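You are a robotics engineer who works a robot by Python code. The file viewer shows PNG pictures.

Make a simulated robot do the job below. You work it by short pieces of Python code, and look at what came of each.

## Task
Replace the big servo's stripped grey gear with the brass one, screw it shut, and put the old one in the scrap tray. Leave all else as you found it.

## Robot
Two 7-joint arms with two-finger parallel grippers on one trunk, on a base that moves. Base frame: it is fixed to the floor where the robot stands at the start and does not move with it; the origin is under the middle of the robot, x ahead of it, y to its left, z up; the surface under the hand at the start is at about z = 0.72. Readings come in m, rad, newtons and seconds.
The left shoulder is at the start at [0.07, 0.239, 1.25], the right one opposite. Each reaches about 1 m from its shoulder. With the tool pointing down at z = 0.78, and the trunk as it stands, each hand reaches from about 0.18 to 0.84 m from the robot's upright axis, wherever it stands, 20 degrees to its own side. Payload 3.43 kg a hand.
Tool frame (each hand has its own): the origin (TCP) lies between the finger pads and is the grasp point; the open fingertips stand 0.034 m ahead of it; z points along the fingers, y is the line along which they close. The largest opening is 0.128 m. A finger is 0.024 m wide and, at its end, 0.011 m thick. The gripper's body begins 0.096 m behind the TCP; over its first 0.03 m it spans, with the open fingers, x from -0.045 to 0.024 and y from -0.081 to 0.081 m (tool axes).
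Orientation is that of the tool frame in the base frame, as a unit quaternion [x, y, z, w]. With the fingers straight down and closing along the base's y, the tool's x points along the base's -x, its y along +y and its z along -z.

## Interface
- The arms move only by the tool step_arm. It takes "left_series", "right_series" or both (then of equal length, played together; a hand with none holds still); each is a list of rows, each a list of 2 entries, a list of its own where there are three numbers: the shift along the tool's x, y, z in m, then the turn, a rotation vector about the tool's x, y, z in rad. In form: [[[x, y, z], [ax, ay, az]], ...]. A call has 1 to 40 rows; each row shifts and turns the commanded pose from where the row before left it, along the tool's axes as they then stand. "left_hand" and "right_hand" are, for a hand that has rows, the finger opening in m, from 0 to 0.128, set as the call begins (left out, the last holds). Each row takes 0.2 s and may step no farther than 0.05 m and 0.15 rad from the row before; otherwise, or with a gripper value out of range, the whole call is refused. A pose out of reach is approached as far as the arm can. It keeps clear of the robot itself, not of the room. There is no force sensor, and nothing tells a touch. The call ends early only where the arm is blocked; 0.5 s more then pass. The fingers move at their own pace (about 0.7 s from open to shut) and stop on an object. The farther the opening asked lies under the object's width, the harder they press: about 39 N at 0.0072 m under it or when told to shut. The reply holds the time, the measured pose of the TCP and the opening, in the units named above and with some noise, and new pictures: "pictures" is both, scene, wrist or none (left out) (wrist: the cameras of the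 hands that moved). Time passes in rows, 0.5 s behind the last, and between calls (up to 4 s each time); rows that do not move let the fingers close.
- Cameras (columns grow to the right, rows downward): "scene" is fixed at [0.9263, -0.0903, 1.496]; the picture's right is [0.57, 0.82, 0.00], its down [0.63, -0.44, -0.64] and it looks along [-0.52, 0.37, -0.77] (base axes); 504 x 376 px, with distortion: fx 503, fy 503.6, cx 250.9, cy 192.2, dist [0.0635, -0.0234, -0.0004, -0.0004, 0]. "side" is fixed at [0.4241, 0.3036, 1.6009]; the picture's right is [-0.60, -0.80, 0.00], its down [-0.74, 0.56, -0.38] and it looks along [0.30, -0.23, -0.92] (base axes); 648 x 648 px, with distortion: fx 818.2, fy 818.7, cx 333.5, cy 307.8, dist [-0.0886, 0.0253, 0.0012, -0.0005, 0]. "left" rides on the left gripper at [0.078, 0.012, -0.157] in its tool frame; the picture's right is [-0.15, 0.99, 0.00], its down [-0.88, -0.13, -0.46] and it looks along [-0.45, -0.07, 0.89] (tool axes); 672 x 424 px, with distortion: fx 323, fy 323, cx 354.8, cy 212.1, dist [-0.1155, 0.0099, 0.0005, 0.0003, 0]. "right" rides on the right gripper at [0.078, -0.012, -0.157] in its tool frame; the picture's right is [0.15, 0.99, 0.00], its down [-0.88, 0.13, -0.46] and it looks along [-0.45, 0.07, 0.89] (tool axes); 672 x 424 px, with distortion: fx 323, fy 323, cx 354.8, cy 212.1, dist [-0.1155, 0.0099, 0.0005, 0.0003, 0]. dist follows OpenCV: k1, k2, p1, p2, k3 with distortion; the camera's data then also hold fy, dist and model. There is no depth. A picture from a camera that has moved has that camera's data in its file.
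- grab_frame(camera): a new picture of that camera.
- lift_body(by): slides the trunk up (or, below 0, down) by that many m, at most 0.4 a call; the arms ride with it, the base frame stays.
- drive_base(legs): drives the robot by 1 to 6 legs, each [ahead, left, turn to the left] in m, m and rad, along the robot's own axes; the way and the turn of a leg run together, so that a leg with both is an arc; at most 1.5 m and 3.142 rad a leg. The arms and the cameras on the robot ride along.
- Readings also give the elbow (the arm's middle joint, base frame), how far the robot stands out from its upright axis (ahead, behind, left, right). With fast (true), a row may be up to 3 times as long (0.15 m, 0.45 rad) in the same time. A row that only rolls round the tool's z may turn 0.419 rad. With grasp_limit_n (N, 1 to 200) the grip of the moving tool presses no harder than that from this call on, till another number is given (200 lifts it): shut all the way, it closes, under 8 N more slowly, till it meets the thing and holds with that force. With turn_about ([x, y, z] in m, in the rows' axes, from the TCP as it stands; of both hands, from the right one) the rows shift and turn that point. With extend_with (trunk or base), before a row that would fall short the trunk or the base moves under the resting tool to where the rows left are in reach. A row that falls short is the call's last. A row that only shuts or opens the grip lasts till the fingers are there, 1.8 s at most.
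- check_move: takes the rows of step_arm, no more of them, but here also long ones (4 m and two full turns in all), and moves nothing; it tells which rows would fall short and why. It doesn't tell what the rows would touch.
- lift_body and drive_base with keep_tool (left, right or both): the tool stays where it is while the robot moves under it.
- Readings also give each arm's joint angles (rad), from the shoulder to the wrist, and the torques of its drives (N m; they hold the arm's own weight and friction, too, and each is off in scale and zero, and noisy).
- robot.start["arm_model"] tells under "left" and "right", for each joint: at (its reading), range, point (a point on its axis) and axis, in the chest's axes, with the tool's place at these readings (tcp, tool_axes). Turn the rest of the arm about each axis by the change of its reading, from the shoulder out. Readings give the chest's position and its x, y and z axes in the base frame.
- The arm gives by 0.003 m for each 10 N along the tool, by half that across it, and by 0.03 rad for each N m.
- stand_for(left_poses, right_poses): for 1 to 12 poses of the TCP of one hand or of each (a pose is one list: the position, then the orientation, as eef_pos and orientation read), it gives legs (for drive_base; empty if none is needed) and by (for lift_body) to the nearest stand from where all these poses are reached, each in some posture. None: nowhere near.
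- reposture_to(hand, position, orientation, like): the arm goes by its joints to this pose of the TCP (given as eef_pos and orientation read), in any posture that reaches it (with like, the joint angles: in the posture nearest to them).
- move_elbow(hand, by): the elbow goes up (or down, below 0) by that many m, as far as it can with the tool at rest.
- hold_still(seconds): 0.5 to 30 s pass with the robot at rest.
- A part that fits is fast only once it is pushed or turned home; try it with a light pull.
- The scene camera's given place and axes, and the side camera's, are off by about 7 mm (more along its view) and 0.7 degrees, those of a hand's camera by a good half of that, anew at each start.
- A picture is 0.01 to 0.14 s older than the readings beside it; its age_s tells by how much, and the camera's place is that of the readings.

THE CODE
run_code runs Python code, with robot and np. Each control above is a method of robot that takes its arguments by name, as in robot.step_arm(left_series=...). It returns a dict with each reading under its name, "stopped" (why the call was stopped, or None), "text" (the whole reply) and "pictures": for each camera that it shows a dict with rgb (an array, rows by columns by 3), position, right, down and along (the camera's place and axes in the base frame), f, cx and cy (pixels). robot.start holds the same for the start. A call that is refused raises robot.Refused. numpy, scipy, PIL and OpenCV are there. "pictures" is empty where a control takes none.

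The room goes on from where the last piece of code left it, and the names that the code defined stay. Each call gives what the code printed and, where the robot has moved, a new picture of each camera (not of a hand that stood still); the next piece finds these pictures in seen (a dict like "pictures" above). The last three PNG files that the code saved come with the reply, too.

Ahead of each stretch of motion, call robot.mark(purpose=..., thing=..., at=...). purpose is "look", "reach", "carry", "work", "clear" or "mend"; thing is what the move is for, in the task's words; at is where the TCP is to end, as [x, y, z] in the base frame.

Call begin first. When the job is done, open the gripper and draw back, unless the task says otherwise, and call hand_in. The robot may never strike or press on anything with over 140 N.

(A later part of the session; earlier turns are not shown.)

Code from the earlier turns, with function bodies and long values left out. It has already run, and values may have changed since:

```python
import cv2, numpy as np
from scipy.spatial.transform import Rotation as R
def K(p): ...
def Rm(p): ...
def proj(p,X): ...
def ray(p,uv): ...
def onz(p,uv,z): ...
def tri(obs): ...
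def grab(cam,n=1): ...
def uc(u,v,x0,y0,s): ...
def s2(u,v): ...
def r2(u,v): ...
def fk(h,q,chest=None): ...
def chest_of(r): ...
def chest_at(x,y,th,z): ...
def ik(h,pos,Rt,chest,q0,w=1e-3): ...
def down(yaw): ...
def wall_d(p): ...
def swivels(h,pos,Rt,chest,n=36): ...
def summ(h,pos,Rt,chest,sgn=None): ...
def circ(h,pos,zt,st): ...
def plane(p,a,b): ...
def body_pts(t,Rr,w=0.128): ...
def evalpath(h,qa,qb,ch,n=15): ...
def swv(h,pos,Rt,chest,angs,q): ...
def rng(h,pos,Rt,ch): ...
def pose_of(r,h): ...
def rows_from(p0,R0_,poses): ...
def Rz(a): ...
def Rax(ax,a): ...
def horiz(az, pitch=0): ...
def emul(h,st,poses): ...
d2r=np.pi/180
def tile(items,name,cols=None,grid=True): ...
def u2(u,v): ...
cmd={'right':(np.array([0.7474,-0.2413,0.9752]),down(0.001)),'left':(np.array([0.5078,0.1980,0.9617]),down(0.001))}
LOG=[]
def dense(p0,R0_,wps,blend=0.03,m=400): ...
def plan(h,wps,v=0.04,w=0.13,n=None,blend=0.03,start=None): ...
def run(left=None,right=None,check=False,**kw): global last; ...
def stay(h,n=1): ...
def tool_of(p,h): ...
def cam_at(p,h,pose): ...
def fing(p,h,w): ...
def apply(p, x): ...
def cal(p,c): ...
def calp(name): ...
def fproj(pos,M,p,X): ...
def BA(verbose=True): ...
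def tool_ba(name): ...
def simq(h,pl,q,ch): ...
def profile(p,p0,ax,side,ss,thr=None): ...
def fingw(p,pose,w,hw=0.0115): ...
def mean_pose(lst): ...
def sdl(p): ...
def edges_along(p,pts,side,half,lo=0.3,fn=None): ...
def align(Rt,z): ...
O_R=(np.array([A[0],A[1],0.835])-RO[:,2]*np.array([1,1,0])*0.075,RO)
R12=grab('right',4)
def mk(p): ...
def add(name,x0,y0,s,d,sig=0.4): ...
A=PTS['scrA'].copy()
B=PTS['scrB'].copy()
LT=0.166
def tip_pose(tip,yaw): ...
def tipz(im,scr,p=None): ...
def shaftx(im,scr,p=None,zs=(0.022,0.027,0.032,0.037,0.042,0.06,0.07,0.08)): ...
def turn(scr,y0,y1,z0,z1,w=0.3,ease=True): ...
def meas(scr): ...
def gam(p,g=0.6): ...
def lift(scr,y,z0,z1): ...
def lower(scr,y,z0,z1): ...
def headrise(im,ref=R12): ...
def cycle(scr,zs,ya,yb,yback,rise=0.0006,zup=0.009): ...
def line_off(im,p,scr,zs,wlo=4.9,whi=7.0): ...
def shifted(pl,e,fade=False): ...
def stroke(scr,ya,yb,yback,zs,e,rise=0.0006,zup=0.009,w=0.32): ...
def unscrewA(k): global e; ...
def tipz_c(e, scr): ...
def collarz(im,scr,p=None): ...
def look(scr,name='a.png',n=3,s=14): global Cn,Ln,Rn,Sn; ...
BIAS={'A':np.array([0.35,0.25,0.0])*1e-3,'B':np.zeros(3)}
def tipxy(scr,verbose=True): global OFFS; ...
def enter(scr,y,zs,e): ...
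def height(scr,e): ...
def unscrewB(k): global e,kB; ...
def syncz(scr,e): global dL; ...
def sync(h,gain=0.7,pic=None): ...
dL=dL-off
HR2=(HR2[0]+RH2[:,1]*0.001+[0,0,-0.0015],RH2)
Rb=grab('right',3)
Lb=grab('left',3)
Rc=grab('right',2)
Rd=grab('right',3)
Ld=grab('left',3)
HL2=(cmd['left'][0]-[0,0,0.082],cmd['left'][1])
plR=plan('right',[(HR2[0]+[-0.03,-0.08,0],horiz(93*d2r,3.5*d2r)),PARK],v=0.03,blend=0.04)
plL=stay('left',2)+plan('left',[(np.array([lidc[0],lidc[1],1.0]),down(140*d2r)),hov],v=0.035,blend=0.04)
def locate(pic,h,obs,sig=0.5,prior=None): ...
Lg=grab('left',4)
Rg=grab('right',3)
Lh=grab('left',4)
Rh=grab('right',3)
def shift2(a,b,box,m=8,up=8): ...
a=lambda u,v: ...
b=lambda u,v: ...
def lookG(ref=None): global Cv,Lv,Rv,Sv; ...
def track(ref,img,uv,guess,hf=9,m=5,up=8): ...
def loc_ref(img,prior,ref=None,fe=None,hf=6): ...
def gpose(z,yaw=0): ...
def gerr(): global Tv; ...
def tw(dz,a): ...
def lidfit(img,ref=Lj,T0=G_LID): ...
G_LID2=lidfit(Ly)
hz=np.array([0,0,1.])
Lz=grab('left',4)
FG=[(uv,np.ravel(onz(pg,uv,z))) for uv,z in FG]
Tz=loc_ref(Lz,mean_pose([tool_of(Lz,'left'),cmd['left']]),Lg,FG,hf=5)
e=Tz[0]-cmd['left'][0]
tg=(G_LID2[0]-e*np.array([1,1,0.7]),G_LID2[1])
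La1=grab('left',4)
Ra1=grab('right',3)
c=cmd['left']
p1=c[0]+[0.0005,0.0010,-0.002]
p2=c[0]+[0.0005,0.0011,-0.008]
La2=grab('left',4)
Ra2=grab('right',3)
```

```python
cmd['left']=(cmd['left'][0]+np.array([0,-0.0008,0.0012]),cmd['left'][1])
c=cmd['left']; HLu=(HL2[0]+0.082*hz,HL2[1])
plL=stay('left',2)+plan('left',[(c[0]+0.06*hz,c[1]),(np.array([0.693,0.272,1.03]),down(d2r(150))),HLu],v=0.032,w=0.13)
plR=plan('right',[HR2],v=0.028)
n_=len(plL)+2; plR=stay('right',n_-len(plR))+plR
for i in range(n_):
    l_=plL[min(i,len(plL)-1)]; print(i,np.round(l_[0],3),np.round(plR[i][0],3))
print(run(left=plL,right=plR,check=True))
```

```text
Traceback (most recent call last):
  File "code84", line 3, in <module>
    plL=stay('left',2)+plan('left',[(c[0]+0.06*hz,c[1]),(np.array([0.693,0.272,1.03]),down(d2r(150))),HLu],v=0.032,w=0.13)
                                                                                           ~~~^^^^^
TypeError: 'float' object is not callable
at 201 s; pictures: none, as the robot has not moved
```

```python
plL=stay('left',2)+plan('left',[(c[0]+0.06*hz,c[1]),(np.array([0.693,0.272,1.03]),down(150*d2r)),HLu],v=0.032,w=0.13)
plR=plan('right',[HR2],v=0.028)
n_=len(plL)+2; plR=stay('right',n_-len(plR))+plR
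for i in range(n_):
    l_=plL[min(i,len(plL)-1)]; print(i,np.round(l_[0],3),np.round(plR[i][0],3))
print(run(left=plL,right=plR,check=True))
```

```text
0 [0.691 0.282 0.804] [0.605 0.042 0.916]
1 [0.691 0.282 0.804] [0.605 0.042 0.916]
2 [0.691 0.282 0.816] [0.605 0.042 0.916]
3 [0.691 0.282 0.84 ] [0.605 0.042 0.916]
4 [0.691 0.281 0.87 ] [0.605 0.042 0.916]
5 [0.691 0.28  0.894] [0.605 0.042 0.916]
6 [0.691 0.279 0.915] [0.605 0.042 0.916]
7 [0.692 0.277 0.937] [0.605 0.042 0.916]
8 [0.692 0.276 0.958] [0.605 0.042 0.916]
9 [0.692 0.275 0.98 ] [0.609 0.05  0.919]
10 [0.693 0.274 1.001] [0.619 0.066 0.923]
11 [0.693 0.272 1.022] [0.63  0.087 0.929]
12 [0.694 0.263 1.036] [0.641 0.108 0.935]
13 [0.695 0.251 1.045] [0.653 0.128 0.941]
14 [0.697 0.238 1.054] [0.664 0.149 0.947]
15 [0.698 0.23  1.06 ] [0.676 0.169 0.953]
16 [0.698 0.227 1.063] [0.687 0.19  0.959]
17 [0.698 0.227 1.063] [0.694 0.203 0.963]
18 [0.698 0.227 1.063] [0.697 0.209 0.965]
every row is in reach
at 201 s; pictures: scene, side
```

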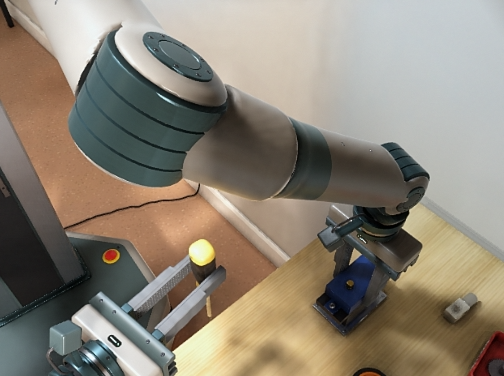

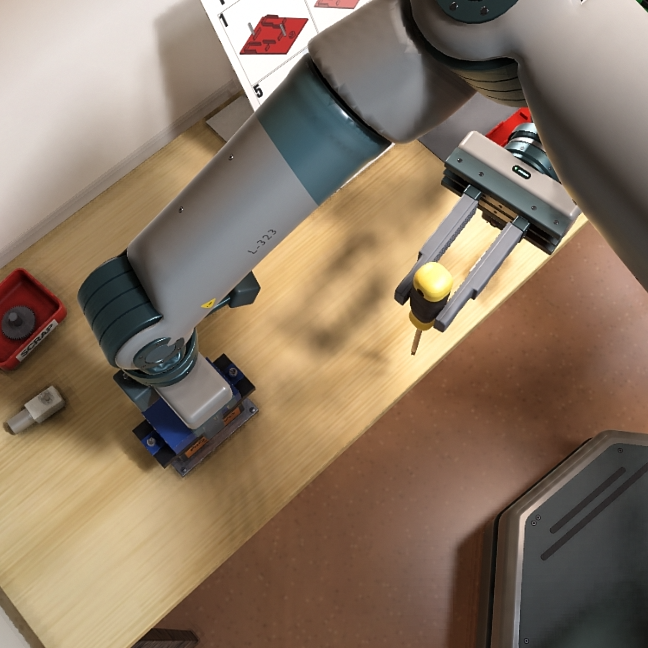

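```python
robot.mark(purpose='clear',thing='servo lid',at=[float(x) for x in cmd['left'][0]])
run(left=stay('left',1),left_hand=0.066)
robot.mark(purpose='reach',thing='screwdriver',at=[float(x) for x in HL2[0]])
run(left=plL[2:],right=plR[2:])
Rb1=grab('right',3); Lb1=grab('left',3)
print('sd in R',shift2(Rd,Rb1,(325,100,400,268)),'sd in L',shift2(Ld,Lb1,(322,110,385,200)),'bench in L',shift2(Ld,Lb1,(262,95,325,160)))
tile([(Rd,345,140,(110,130),3),(Rb1,345,140,(110,130),3),(Ld,345,190,(110,130),3),(Lb1,345,190,(110,130),3)],'a.png',cols=2)
```

```text
t=201.3 left n=1 cmd [0.6906 0.2817 0.8042] err mm [0.  0.2 0.4] mrad [ 0.  0. -1.] w 0.0666 q [ 1.6  -0.21  2.21  1.66 -1.54 -0.94  0.22] tq [26.05, -0.12, -8.06, -1.74, 0.14, -0.12, -0.05] elbow [0.6247, 0.0167, 1.2419] trunk 1.2495
t=206.2 left n=17 cmd [0.6983 0.2269 1.0626] err mm [-0.3  1.3 -0.5] mrad [1. 2. 5.] w 0.0666 q [ 1.32 -0.41  1.08  1.84 -1.44 -2.    1.71] tq [25.86, -0.39, -8.69, 0.16, 0.21, 0.0, -0.05] elbow [0.5933, -0.0674, 1.1663] trunk 1.2478
t=206.2 right n=17 cmd [0.6973 0.2085 0.9647] err mm [-1.6 -1.1  0.3] mrad [0. 3. 6.] w 0.0327 q [ 0.66 -0.19 -0.91  1.26 -1.64  0.6  -1.04] tq [21.09, -11.5, 3.44, 8.98, 0.64, -0.59, -0.16] elbow [0.47, -0.2946, 0.9329] trunk 1.2478
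sd in R [0.   0.25 0.95] sd in L [ 2.25 -1.    0.82] bench in L [ 0.5   -1.125  0.91 ]
at 206 s; pictures: scene, right, left, side, a.png
```

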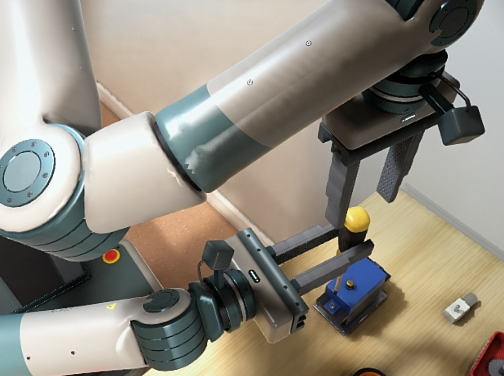

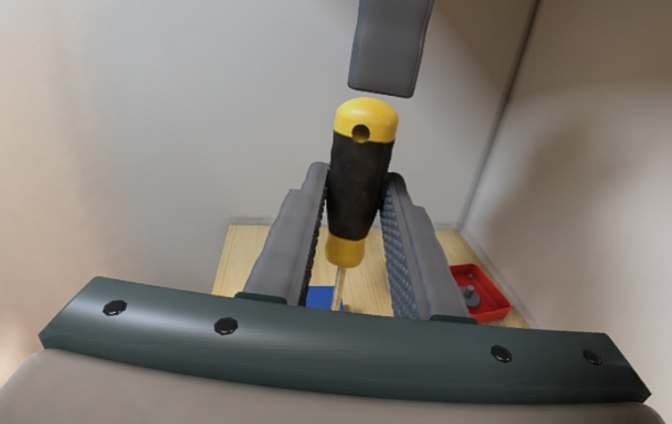

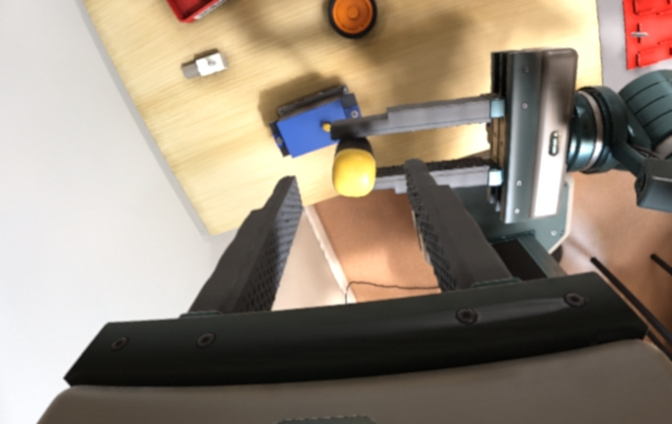

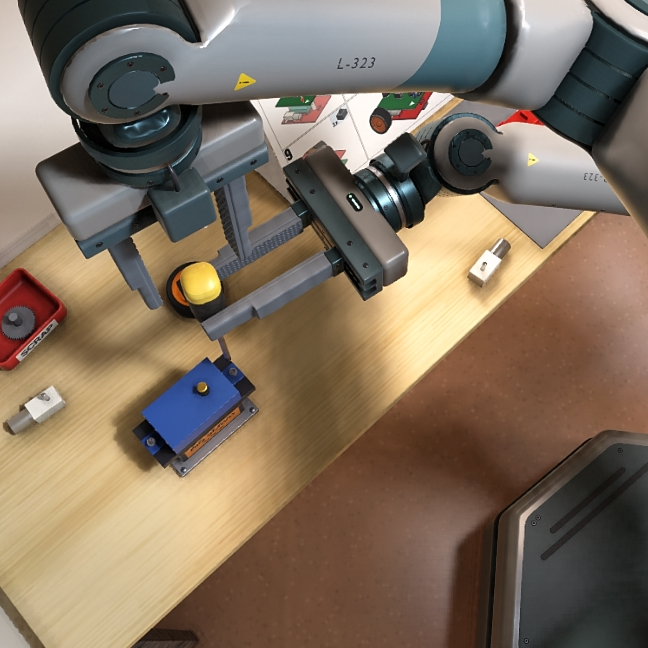

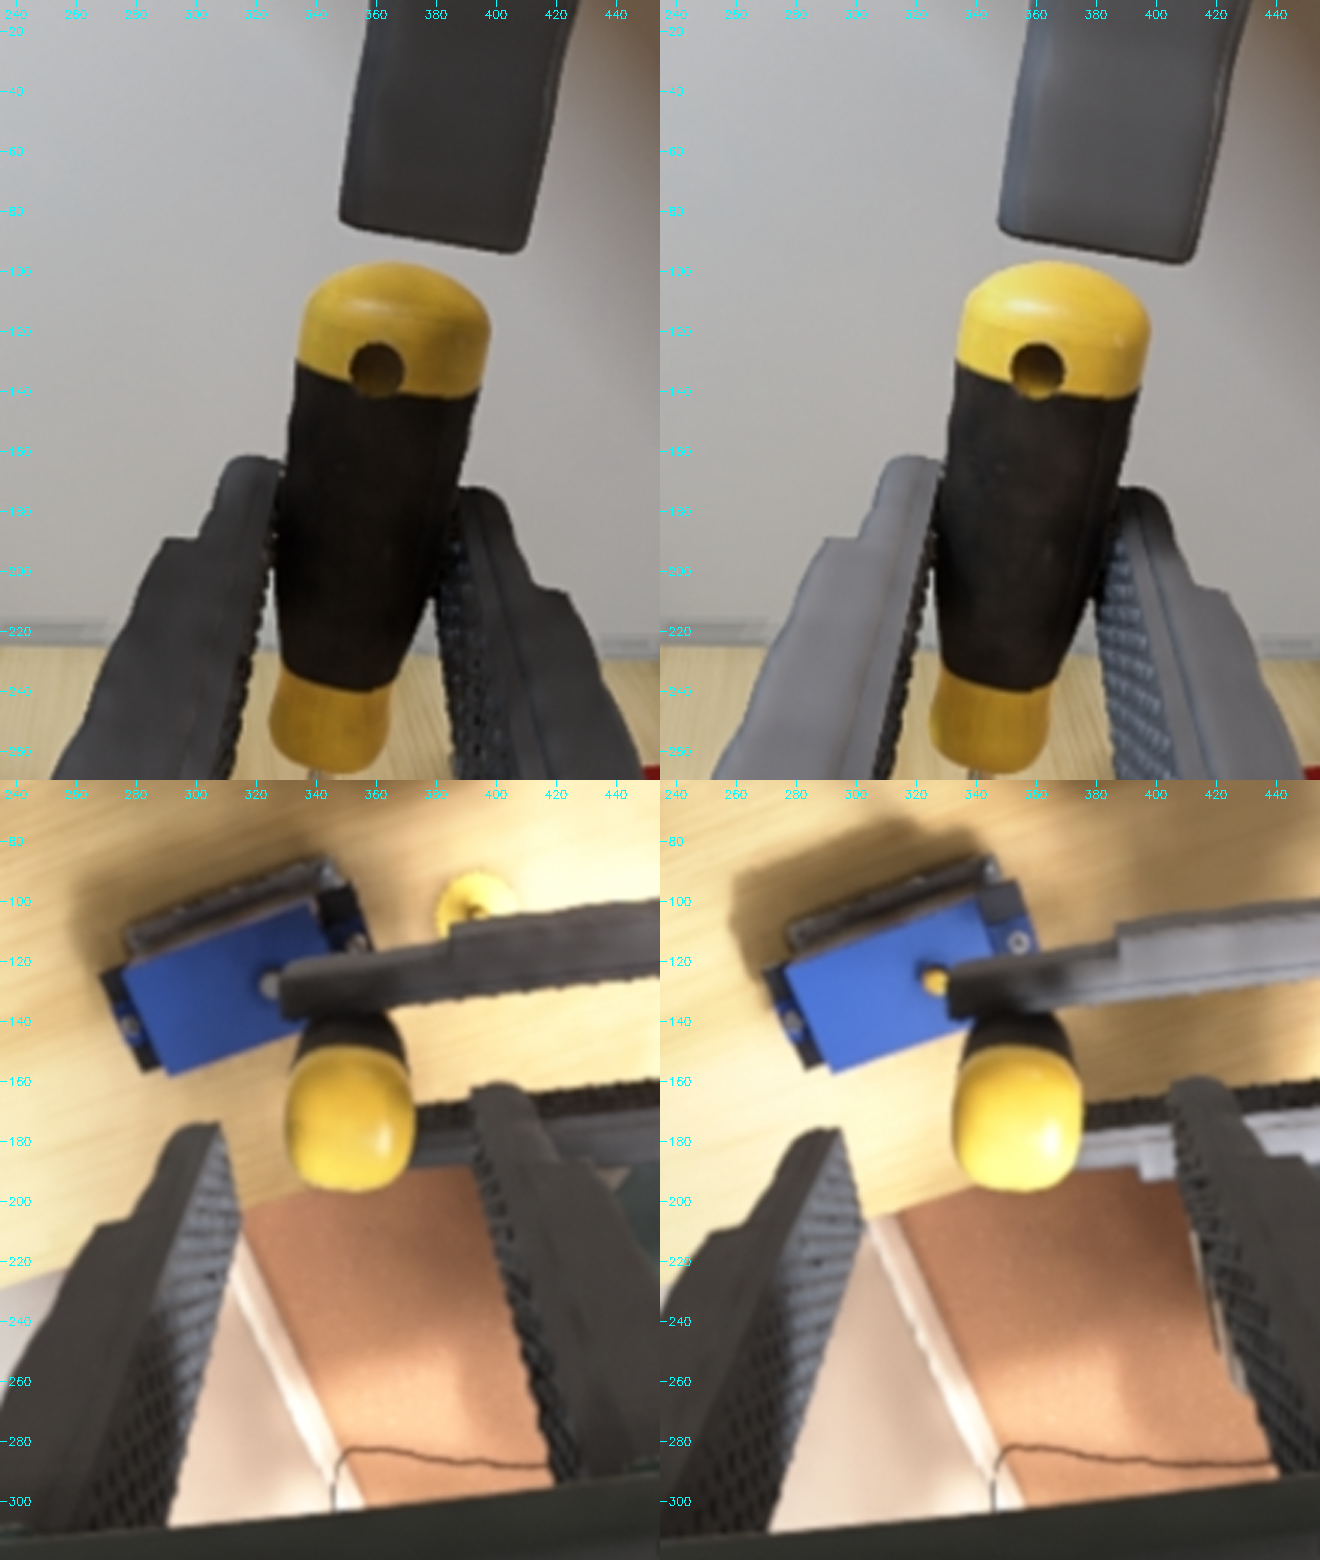

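```python
for h_,c_,r_ in LOG:
    if 135<r_['time']<151 and h_=='left': print(r_['time'],h_,np.round(c_[0],4),np.round(r_[h_+'_eef_pos'],4),r_[h_+'_width'],np.round(r_['left_joint angles'],2),r_['left_elbow'])
print([j['range'] for j in robot.start['arm_model']['left']['joints']] if 'joints' in robot.start['arm_model']['left'] else robot.start['arm_model']['left'].keys())
run(left=plan('left',[(HL2[0]+[-0.0006,-0.0012,0.0003],HL2[1])],v=0.022),left_hand=0.042)
Rb2=grab('right',4); Lb2=grab('left',4)
print('sd in L',shift2(Lb,Lb2,(325,150,385,265)))
tile([(Rb,355,160,(80,110),4),(Rb2,355,160,(80,110),4),(Lb,345,190,(80,110),4),(Lb2,345,190,(80,110),4)],'a.png',cols=2)
```

```text
135.5 left [0.6887 0.3364 0.9469] [0.6849 0.3361 0.9449] 0.0291 [ 1.93 -0.08  2.25  1.73 -1.9  -0.9  -1.99] [0.6076, 0.0686, 1.3818]
139.2 left [0.6883 0.3372 0.9469] [0.6846 0.3368 0.9446] 0.0291 [ 1.72 -0.2   1.95  1.72 -1.67 -1.21  2.72] [0.6224, 0.024, 1.298]
143.2 left [0.698  0.2275 0.981 ] [0.6999 0.2269 0.9815] 0.0291 [ 1.88 -0.41  2.07  1.85 -1.75 -1.14  1.73] [0.5883, -0.0644, 1.3549]
145.1 left [0.698  0.2275 0.981 ] [0.6992 0.2273 0.9818] 0.0497 [ 1.88 -0.41  2.07  1.85 -1.76 -1.14  1.73] [0.5898, -0.0657, 1.3548]
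147.2 left [0.698  0.2275 1.063 ] [0.6987 0.2265 1.0634] 0.0497 [ 2.14 -0.35  2.24  1.84 -2.04 -1.05  1.87] [0.5563, -0.0428, 1.4527]
150.8 left [0.6903 0.2817 0.86  ] [0.6914 0.2819 0.8623] 0.0801 [ 1.78 -0.17  2.31  1.73 -1.7  -0.85  0.24] [0.6193, 0.0322, 1.3185]
dict_keys(['at', 'range', 'point', 'axis', 'slides', 'tcp', 'tool_axes'])
t=207.8 left n=6 cmd [0.6977 0.2257 0.9809] err mm [-0.1  0.2 -1.6] mrad [5. 2. 3.] w 0.0426 q [ 1.14 -0.42  1.07  1.85 -1.26 -1.96  1.78] tq [24.86, -1.71, -8.19, 2.22, 0.29, -0.08, 0.05] elbow [0.5719, -0.068, 1.0997] trunk 1.2514
sd in L [-3.375  1.     0.79 ]
at 208 s; pictures: scene, left, side, a.png
```

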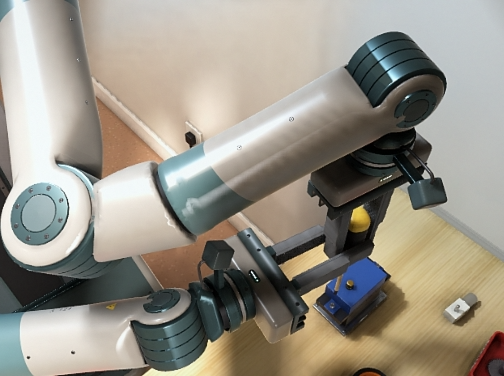

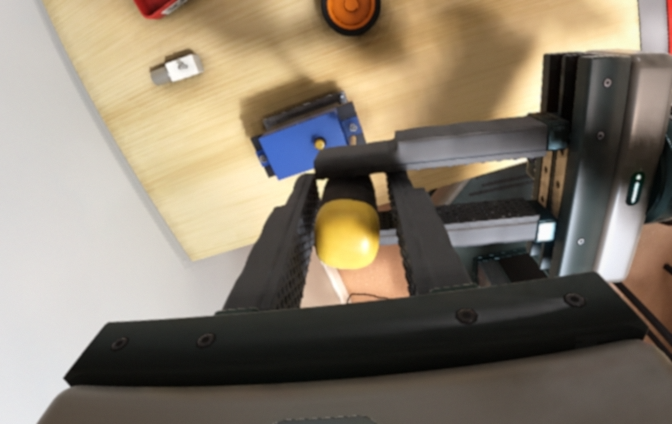

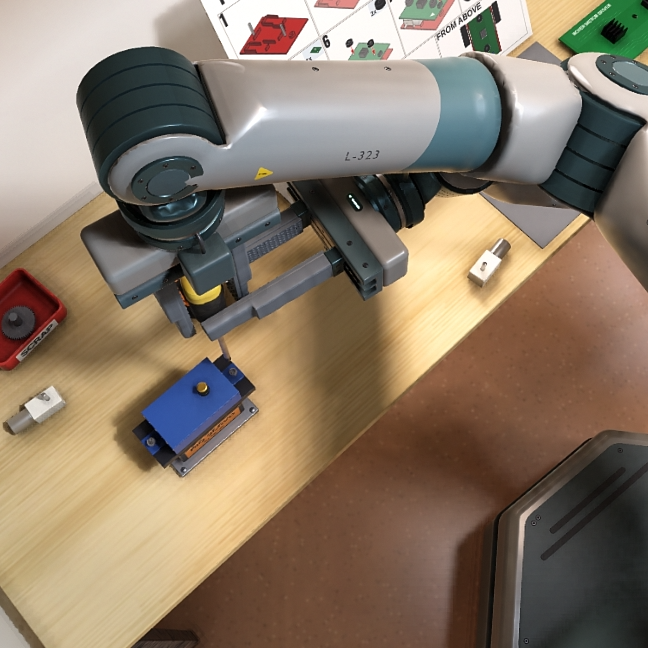

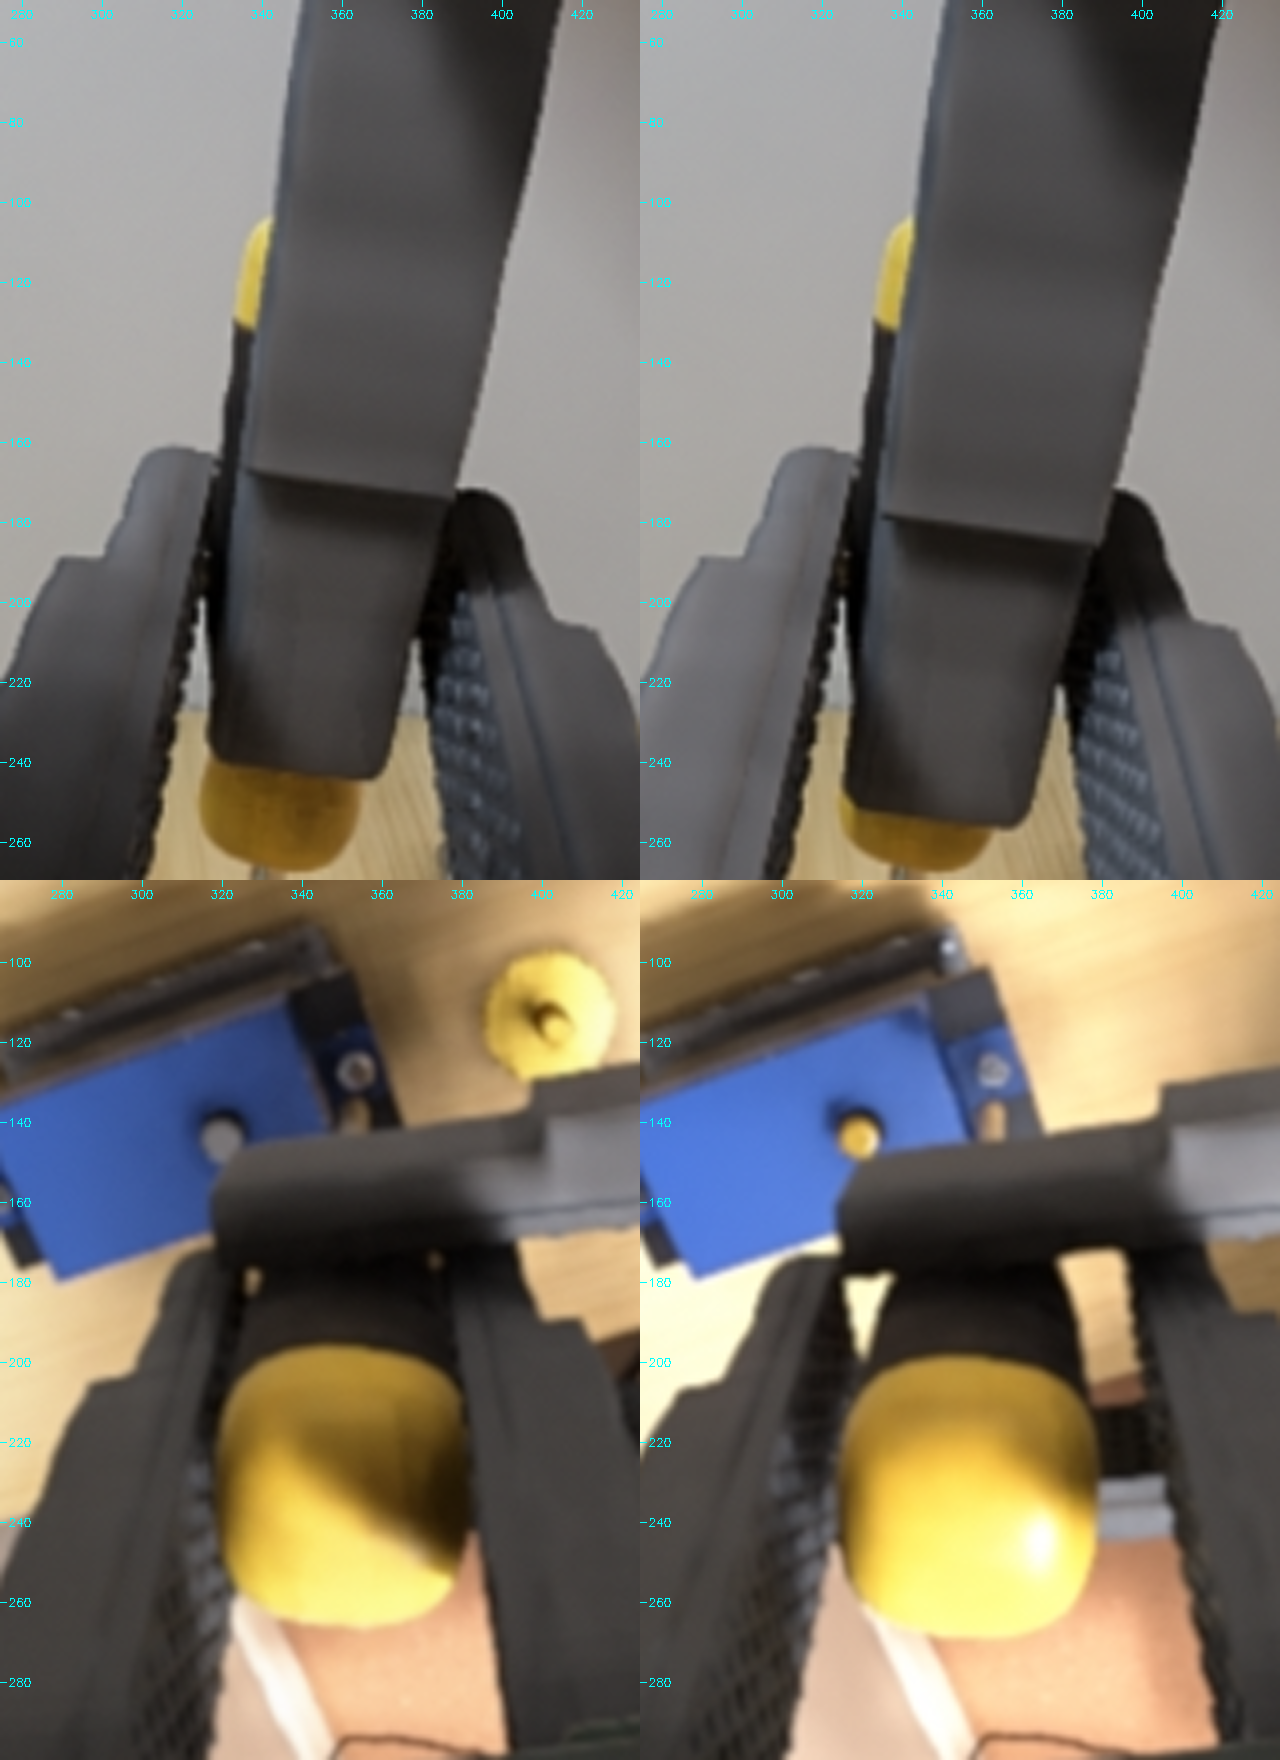

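```python
print(robot.start['arm_model']['left']['range'])
def fing_off(img,half):
    p=cal(cam_at(img,'right',HR2),'right'); axp=HR2[0]+HR2[1]@np.array([0,0,0.019]); fw=np.array([np.cos(85*d2r),np.sin(85*d2r),0]); sd=np.array([fw[1],-fw[0],0])
    pts=[np.r_[axp[:2],z]-fw*(half+0.014) for z in (1.03,1.04,1.05,1.06)]
    return edges_along(p,pts,sd,0.02)
print(np.round(fing_off(Rb,0.0146),2)); print(np.round(fing_off(Rb2,0.0213+0.0014),2)); print(np.round(fing_off(Rc,0.0249),2))
def sd_off(img):
    p=cal(cam_at(img,'right',HR2),'right'); axp=HR2[0]+HR2[1]@np.array([0,0,0.019]); fw=np.array([np.cos(85*d2r),np.sin(85*d2r),0]); sd=np.array([fw[1],-fw[0],0])
    return edges_along(p,[np.r_[axp[:2],z] for z in (0.997,0.99,0.98,0.91,0.905)],sd,0.022)
print(np.round(sd_off(Rb1),2))
```

```text
[[-1.15192, 2.96706], [-0.40143, 2.56563], [-2.56563, 2.56563], [0.03491, 2.51327], [-2.86234, 2.86234], [-2.00713, 2.00713], [-3.00197, 3.00197]]
[[-13.1   12.4   25.5   -0.35]
 [-12.8   12.2   25.    -0.3 ]
 [-12.9   12.4   25.3   -0.25]
 [ -7.5   12.6   20.1    2.55]]
[[-12.7   12.9   25.6    0.1 ]
 [-12.4   12.7   25.1    0.15]
 [-12.6   13.    25.6    0.2 ]
 [ -6.3   13.    19.3    3.35]]
[[-11.7   14.    25.7    1.15]
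 [-11.4   13.8   25.2    1.2 ]
 [-11.5   14.2   25.7    1.35]
 [ -6.1   14.1   20.2    4.  ]]
[[-16.39  16.17  32.56  -0.11]
 [-16.28  16.17  32.45  -0.05]
 [-16.06  18.26  34.32   1.1 ]
 [-19.47   7.81  27.28  -5.83]
 [-20.02  17.82  37.84  -1.1 ]]
at 208 s; pictures: none, as the robot has not moved
```

```python
c=cmd['left']; tg=(c[0]+[-0.0002,0.0012,0.0012],R.from_rotvec([-0.002,0,0]).as_matrix()@c[1])
run(left=[tg,tg,tg],left_hand=0.0,grasp_limit_n=200)
Rb3=grab('right',4); Lb3=grab('left',4)
print(np.round(fing_off(Rb3,0.0146),2)); print('sd in L',shift2(Lb,Lb3,(325,150,385,265)))
tile([(Rb,355,160,(80,110),4),(Rb3,355,160,(80,110),4),(Lb,345,190,(80,110),4),(Lb3,345,190,(80,110),4)],'a.png',cols=2)
```

```text
t=208.7 left n=3 cmd [0.6975 0.2269 0.9821] err mm [ 0.8  2.1 -1.5] mrad [1. 2. 3.] w 0.0289 q [ 1.15 -0.41  1.07  1.84 -1.26 -1.96  1.78] tq [26.07, -1.34, -9.08, 2.21, 0.27, -0.37, -0.03] elbow [0.5744, -0.063, 1.0976] trunk 1.2514
[[-12.7   12.8   25.5    0.05]
 [-12.4   12.6   25.     0.1 ]
 [-12.6   12.9   25.5    0.15]
 [ -7.6   13.    20.6    2.7 ]]
sd in L [0.125 1.875 1.   ]
at 209 s; pictures: scene, left, side, a.png
```

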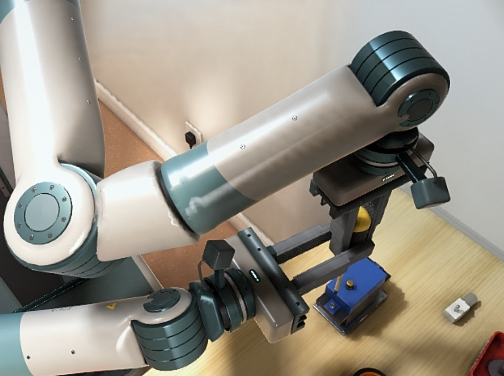

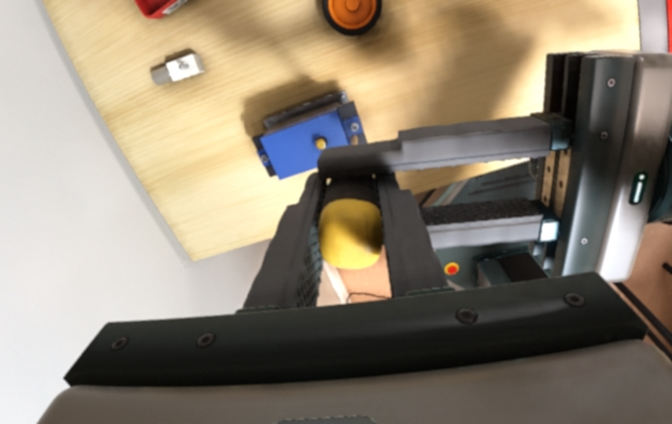

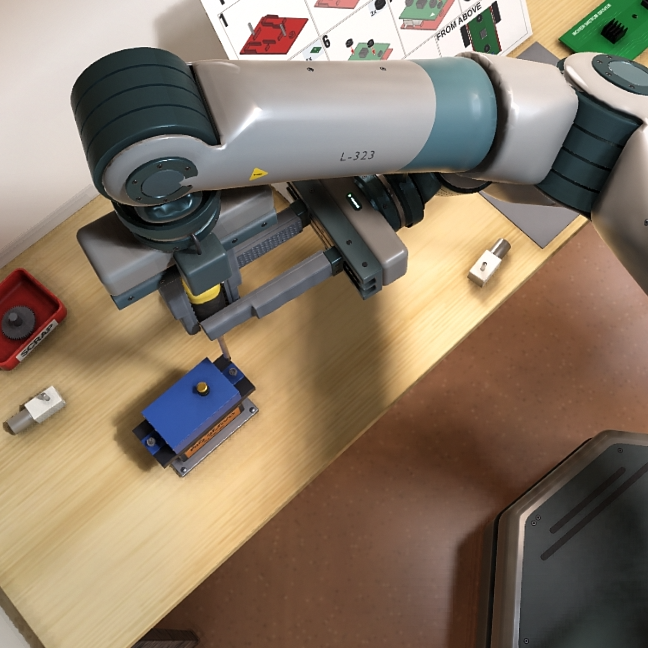

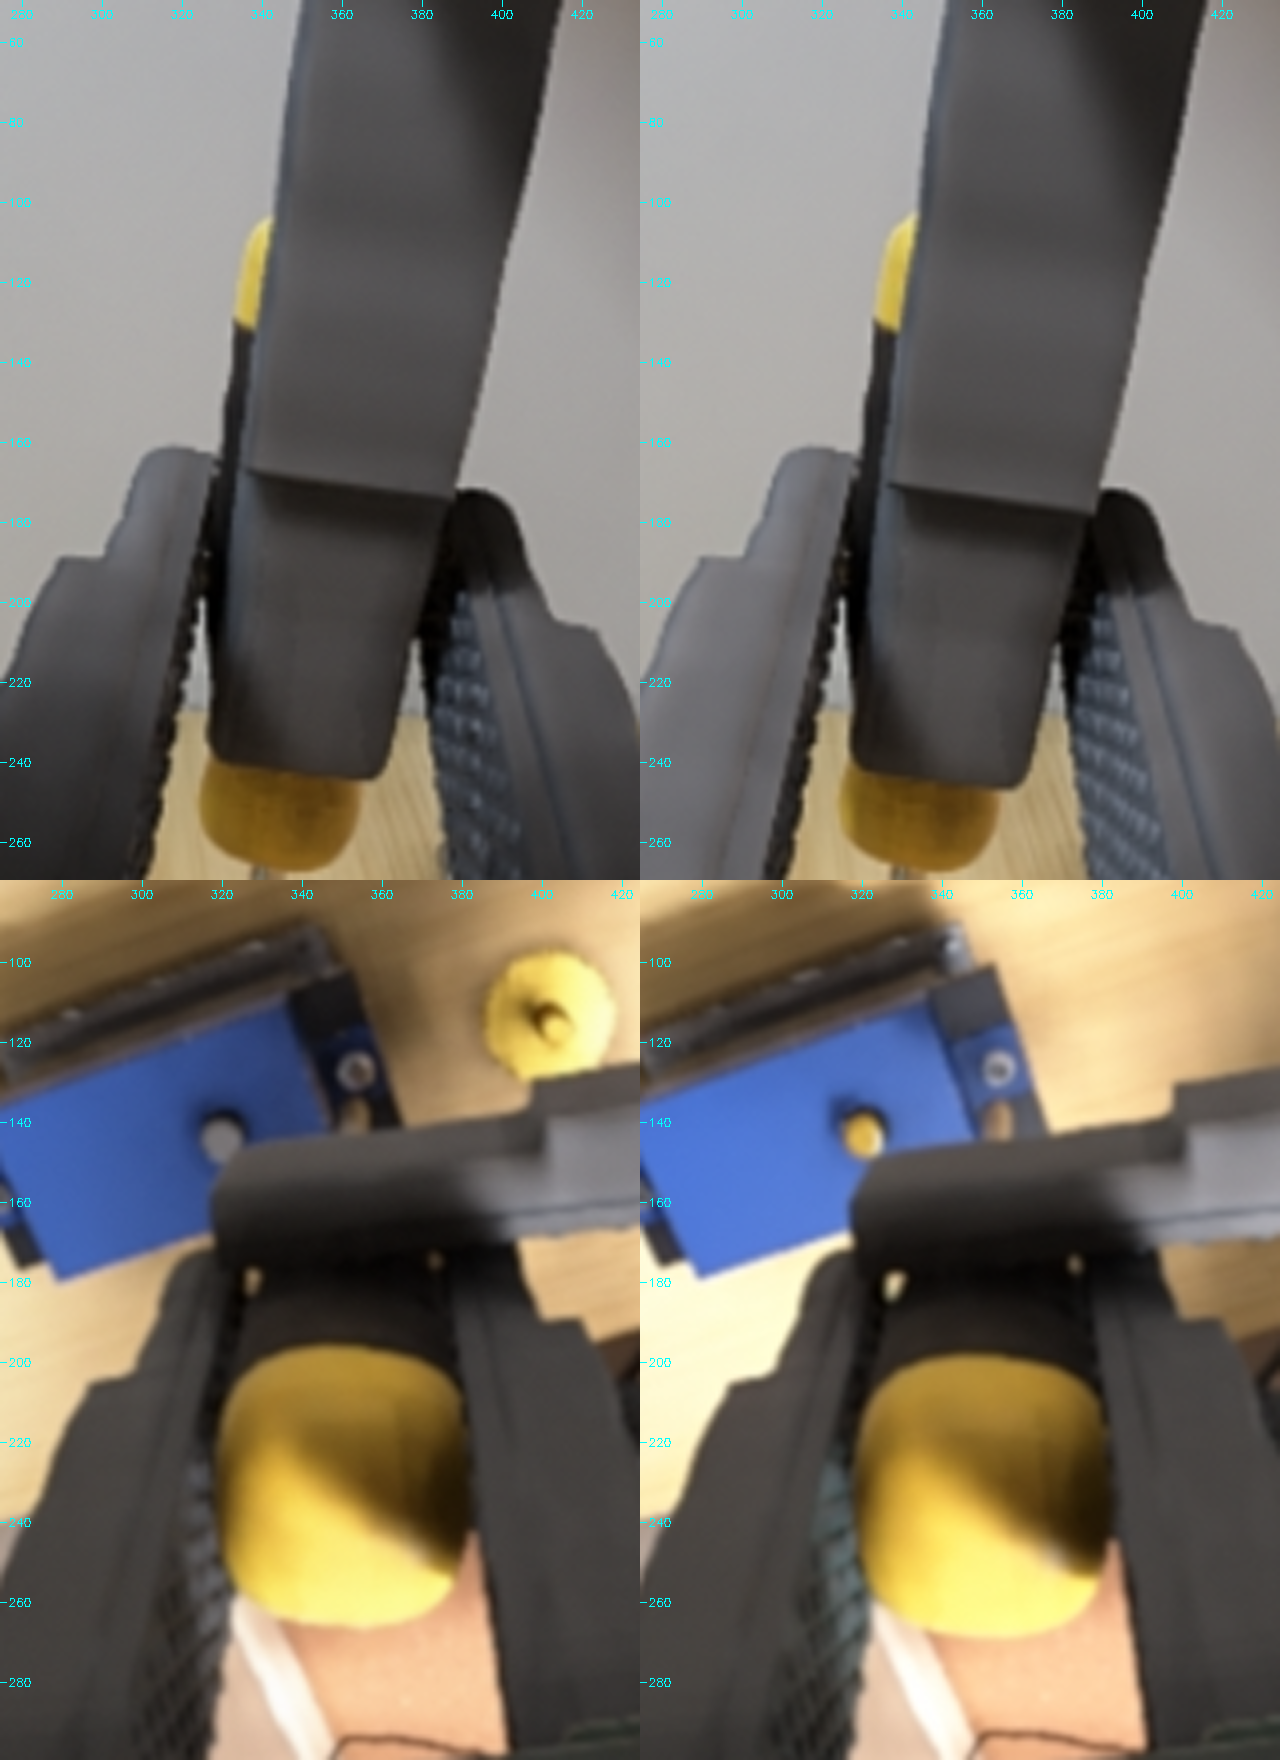

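```python
for h_,c_,r_ in LOG:
    if r_['time']<141 and r_['time']>25: 
        yw_=np.degrees(np.arctan2(-c_[1][1,0],-c_[1][0,0]))
        print(r_['time'],h_[0],np.round(c_[0],4),np.round((np.array(r_[h_+'_eef_pos'])-c_[0])*1000,1),round(yw_),r_[h_+'_width'],np.round(r_[h_+'_joint angles'],2),r_[h_+'_elbow'][2],r_[h_+'_joint torques'][6],r_[h_+'_joint torques'][0])
print(O_R, tool_of(R12,'right')[0], dL, LT, BIAS, A, B)
```

```text
25.5 r [0.6893 0.1519 0.835 ] [ 1.  -1.3 -0.6] -95 0.0746 [ 0.5  -0.15 -0.8   1.1  -1.41  0.71 -1.51] 0.8929 -0.21 17.8
28.8 l [0.6978 0.2276 0.9466] [-1.4  0.5  0.1] -97 0.0292 [ 2.1  -0.14  2.57  1.84 -2.08 -0.65 -2.86] 1.4444 0.03 25.03
29.9 l [0.6977 0.2263 0.9396] [-2.6 -0.4  3.9] -97 0.0292 [ 2.1  -0.14  2.57  1.85 -2.07 -0.64 -2.86] 1.4414 -0.04 23.53
33.5 l [0.6977 0.2263 0.9386] [-0.5  0.4  3.3] 3 0.0292 [ 1.96 -0.3   2.33  1.84 -1.83 -0.88 -1.25] 1.3839 0.02 22.51
37.1 l [0.6977 0.2263 0.9386] [-0.4  0.   3.8] -127 0.0292 [ 1.78 -0.42  2.07  1.84 -1.67 -1.12  2.71] 1.3202 0.07 21.79
40.9 l [0.6977 0.2263 0.9486] [-1.5  0.5 -0. ] -41 0.0292 [ 2.05 -0.22  2.46  1.85 -1.97 -0.75 -1.95] 1.4227 -0.11 25.53
45.5 l [0.6981 0.2263 0.9396] [-2.4 -1.1  2.9] -127 0.0292 [ 1.8  -0.41  2.09  1.84 -1.68 -1.1   2.72] 1.3274 0.05 23.19
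49.2 l [0.6981 0.2263 0.9492] [-1.4 -1.4  1.1] -41 0.0292 [ 2.05 -0.22  2.46  1.84 -1.97 -0.76 -1.94] 1.4244 -0.01 25.49
50.5 l [0.6986 0.2281 0.9399] [-2.3  0.9  2.4] -41 0.0292 [ 2.04 -0.21  2.47  1.83 -1.96 -0.75 -1.96] 1.4191 0.02 23.52
57.3 l [0.6981 0.2263 0.9495] [-1.   1.5 -1.2] -41 0.0291 [ 2.06 -0.21  2.48  1.84 -1.98 -0.75 -1.94] 1.4277 -0.04 25.51
58.6 l [0.6981 0.2261 0.9404] [-1.5  1.7  2.1] -41 0.0291 [ 2.04 -0.21  2.47  1.84 -1.96 -0.75 -1.95] 1.4191 0.0 22.97
65.5 l [0.6981 0.2263 0.95  ] [-0.6 -1.  -0.6] -41 0.0291 [ 2.06 -0.21  2.48  1.84 -1.98 -0.75 -1.94] 1.4269 -0.03 26.55
66.4 l [0.6981 0.2274 0.9408] [-0.1  0.4  3.1] -41 0.0291 [ 2.04 -0.2   2.48  1.83 -1.98 -0.74 -1.94] 1.4194 -0.05 22.81
73.3 l [0.6981 0.2263 0.9504] [-0.2 -0.5 -1.6] -41 0.0291 [ 2.06 -0.2   2.48  1.84 -1.99 -0.74 -1.93] 1.4262 0.02 26.58
74.4 l [0.6978 0.2276 0.9413] [-1.   0.5  3. ] -41 0.0291 [ 2.05 -0.2   2.48  1.83 -1.99 -0.74 -1.94] 1.425 0.01 21.02
81.2 l [0.6981 0.2263 0.9529] [-0.9 -1.8 -3.4] -41 0.0291 [ 2.06 -0.21  2.47  1.84 -1.99 -0.75 -1.93] 1.4281 0.03 25.09
82.3 l [0.6981 0.2284 0.9444] [-0.2 -0.  -0.1] -41 0.0291 [ 2.05 -0.2   2.47  1.83 -1.98 -0.75 -1.93] 1.4215 0.01 24.15
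89.1 l [0.6981 0.2275 0.956 ] [-0.5  0.1 -2.6] -41 0.0291 [ 2.08 -0.2   2.48  1.84 -2.01 -0.74 -1.92] 1.4296 -0.06 25.34
91.6 l [0.6865 0.3372 0.9515] [-2.9  1.1 -3.6] -90 0.0291 [ 2.05  0.03  2.42  1.74 -2.11 -0.74 -2.86] 1.4251 -0.06 25.2
92.7 l [0.6883 0.3368 0.9415] [-3.  -1.6  0.7] -90 0.0291 [ 2.04  0.02  2.42  1.72 -2.11 -0.73 -2.85] 1.4184 0.05 21.62
98.2 l [0.6883 0.3372 0.9419] [-2.3 -0.4  0.8] -120 0.0291 [ 1.7  -0.2   1.95  1.71 -1.66 -1.21  2.72] 1.2969 0.0 23.42
102.0 l [0.6883 0.3372 0.953 ] [-1.7 -0.7 -2. ] -34 0.0291 [ 1.94 -0.08  2.24  1.72 -1.92 -0.92 -1.98] 1.3825 -0.06 25.06
102.9 l [0.6879 0.3371 0.9421] [-0.3  0.   0.7] -34 0.0291 [ 1.92 -0.08  2.25  1.72 -1.9  -0.92 -1.98] 1.3774 0.0 24.19
110.0 l [0.6883 0.3372 0.9537] [-1.3  0.1 -2.3] -34 0.0291 [ 1.93 -0.09  2.23  1.73 -1.9  -0.93 -1.99] 1.3846 0.0 26.87
111.2 l [0.6879 0.3371 0.9426] [-2.2  0.2  0.6] -34 0.0291 [ 1.92 -0.09  2.24  1.73 -1.88 -0.92 -2.  ] 1.3764 -0.01 22.53
118.2 l [0.6883 0.3372 0.9542] [-1.8 -1.6 -2.6] -34 0.0291 [ 1.92 -0.09  2.22  1.73 -1.89 -0.94 -1.99] 1.3802 -0.07 26.04
119.3 l [0.6882 0.3371 0.9431] [-1.3 -1.   1.1] -34 0.0291 [ 1.91 -0.09  2.23  1.72 -1.88 -0.93 -2.01] 1.3732 0.04 22.91
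126.2 l [0.6883 0.3372 0.9547] [-1.2 -1.5 -5.1] -34 0.0291 [ 1.94 -0.08  2.25  1.73 -1.91 -0.9  -1.98] 1.3856 -0.06 26.7
127.5 l [0.6881 0.3373 0.9465] [-3.2 -1.9 -3. ] -34 0.0291 [ 1.91 -0.1   2.22  1.73 -1.87 -0.94 -2.01] 1.3741 -0.05 23.05
134.4 l [0.6883 0.3372 0.9581] [-2.8  0.2 -4.4] -34 0.0291 [ 1.94 -0.09  2.23  1.73 -1.9  -0.92 -1.99] 1.3849 0.01 26.33
135.5 l [0.6887 0.3364 0.9469] [-3.8 -0.3 -2. ] -34 0.0291 [ 1.93 -0.08  2.25  1.73 -1.9  -0.9  -1.99] 1.3818 0.0 23.39
139.2 l [0.6883 0.3372 0.9469] [-3.7 -0.4 -2.3] -120 0.0291 [ 1.72 -0.2   1.95  1.72 -1.67 -1.21  2.72] 1.298 -0.13 24.0
(array([0.6893, 0.1519, 0.835 ]), array([[ 0.0065,  0.9962,  0.0869],
       [ 0.0747, -0.0872,  0.9934],
       [ 0.9972,  0.    , -0.075 ]])) [0.6892 0.1529 0.8351] [-0.0007 -0.0001 -0.0014] 0.166 {'A': array([0.0003, 0.0003, 0.    ]), 'B': array([ 0.0005, -0.0007,  0.0003])} [0.696  0.2271 0.7756] [0.6848 0.3366 0.7756]
at 209 s; pictures: none, as the robot has not moved
```

```python
sync('right',pic=Rb3)
c=cmd['right']; print(np.round(c[0],4))
robot.mark(purpose='clear',thing='screwdriver',at=[float(x) for x in O_R[0]])
plR=stay('right',3)+plan('right',[(c[0]+c[1]@np.array([0,0,-0.045])+[0,0,-0.015],c[1]),O_R],v=0.03)
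print(np.round([p for p,_ in plR],3)); print(run(right=plR,check=True))
run(right=plR,right_hand=0.075)
Ro2=grab('right',5); Lo2=grab('left',3)
print('servo shift',shift2(R12,Ro2,(296,240,380,274)),shift2(R12,Ro2,(300,170,335,215)),shift2(R12,Ro2,(360,175,395,215)))
tile([(R12,345,170,(110,130),4),(Ro2,345,170,(110,130),4)],'a.png',cols=2)
```

```text
sync right [-0.6  0.6  0.4] [-2.  7.  1.]
[0.6969 0.2089 0.9649]
[[0.697 0.209 0.965]
 [0.697 0.209 0.965]
 [0.697 0.209 0.965]
 [0.696 0.199 0.962]
 [0.694 0.18  0.955]
 [0.693 0.164 0.935]
 [0.692 0.16  0.91 ]
 [0.691 0.157 0.884]
 [0.69  0.154 0.858]
 [0.689 0.153 0.841]
 [0.689 0.152 0.835]]
every row is in reach
t=211.6 right n=11 cmd [0.6893 0.1519 0.835 ] err mm [-1.6  0.7  0.4] mrad [ 8. -0.  6.] w 0.0754 q [ 0.5  -0.15 -0.8   1.09 -1.39  0.71 -1.53] tq [18.01, -10.87, 0.82, 10.08, 0.62, 0.09, -0.19] elbow [0.4193, -0.3133, 0.8917] trunk 1.2514
servo shift [1.375 1.75  0.96 ] [1.125 2.125 0.97 ] [1.25 1.5  0.93]
at 212 s; pictures: scene, right, side, a.png
```

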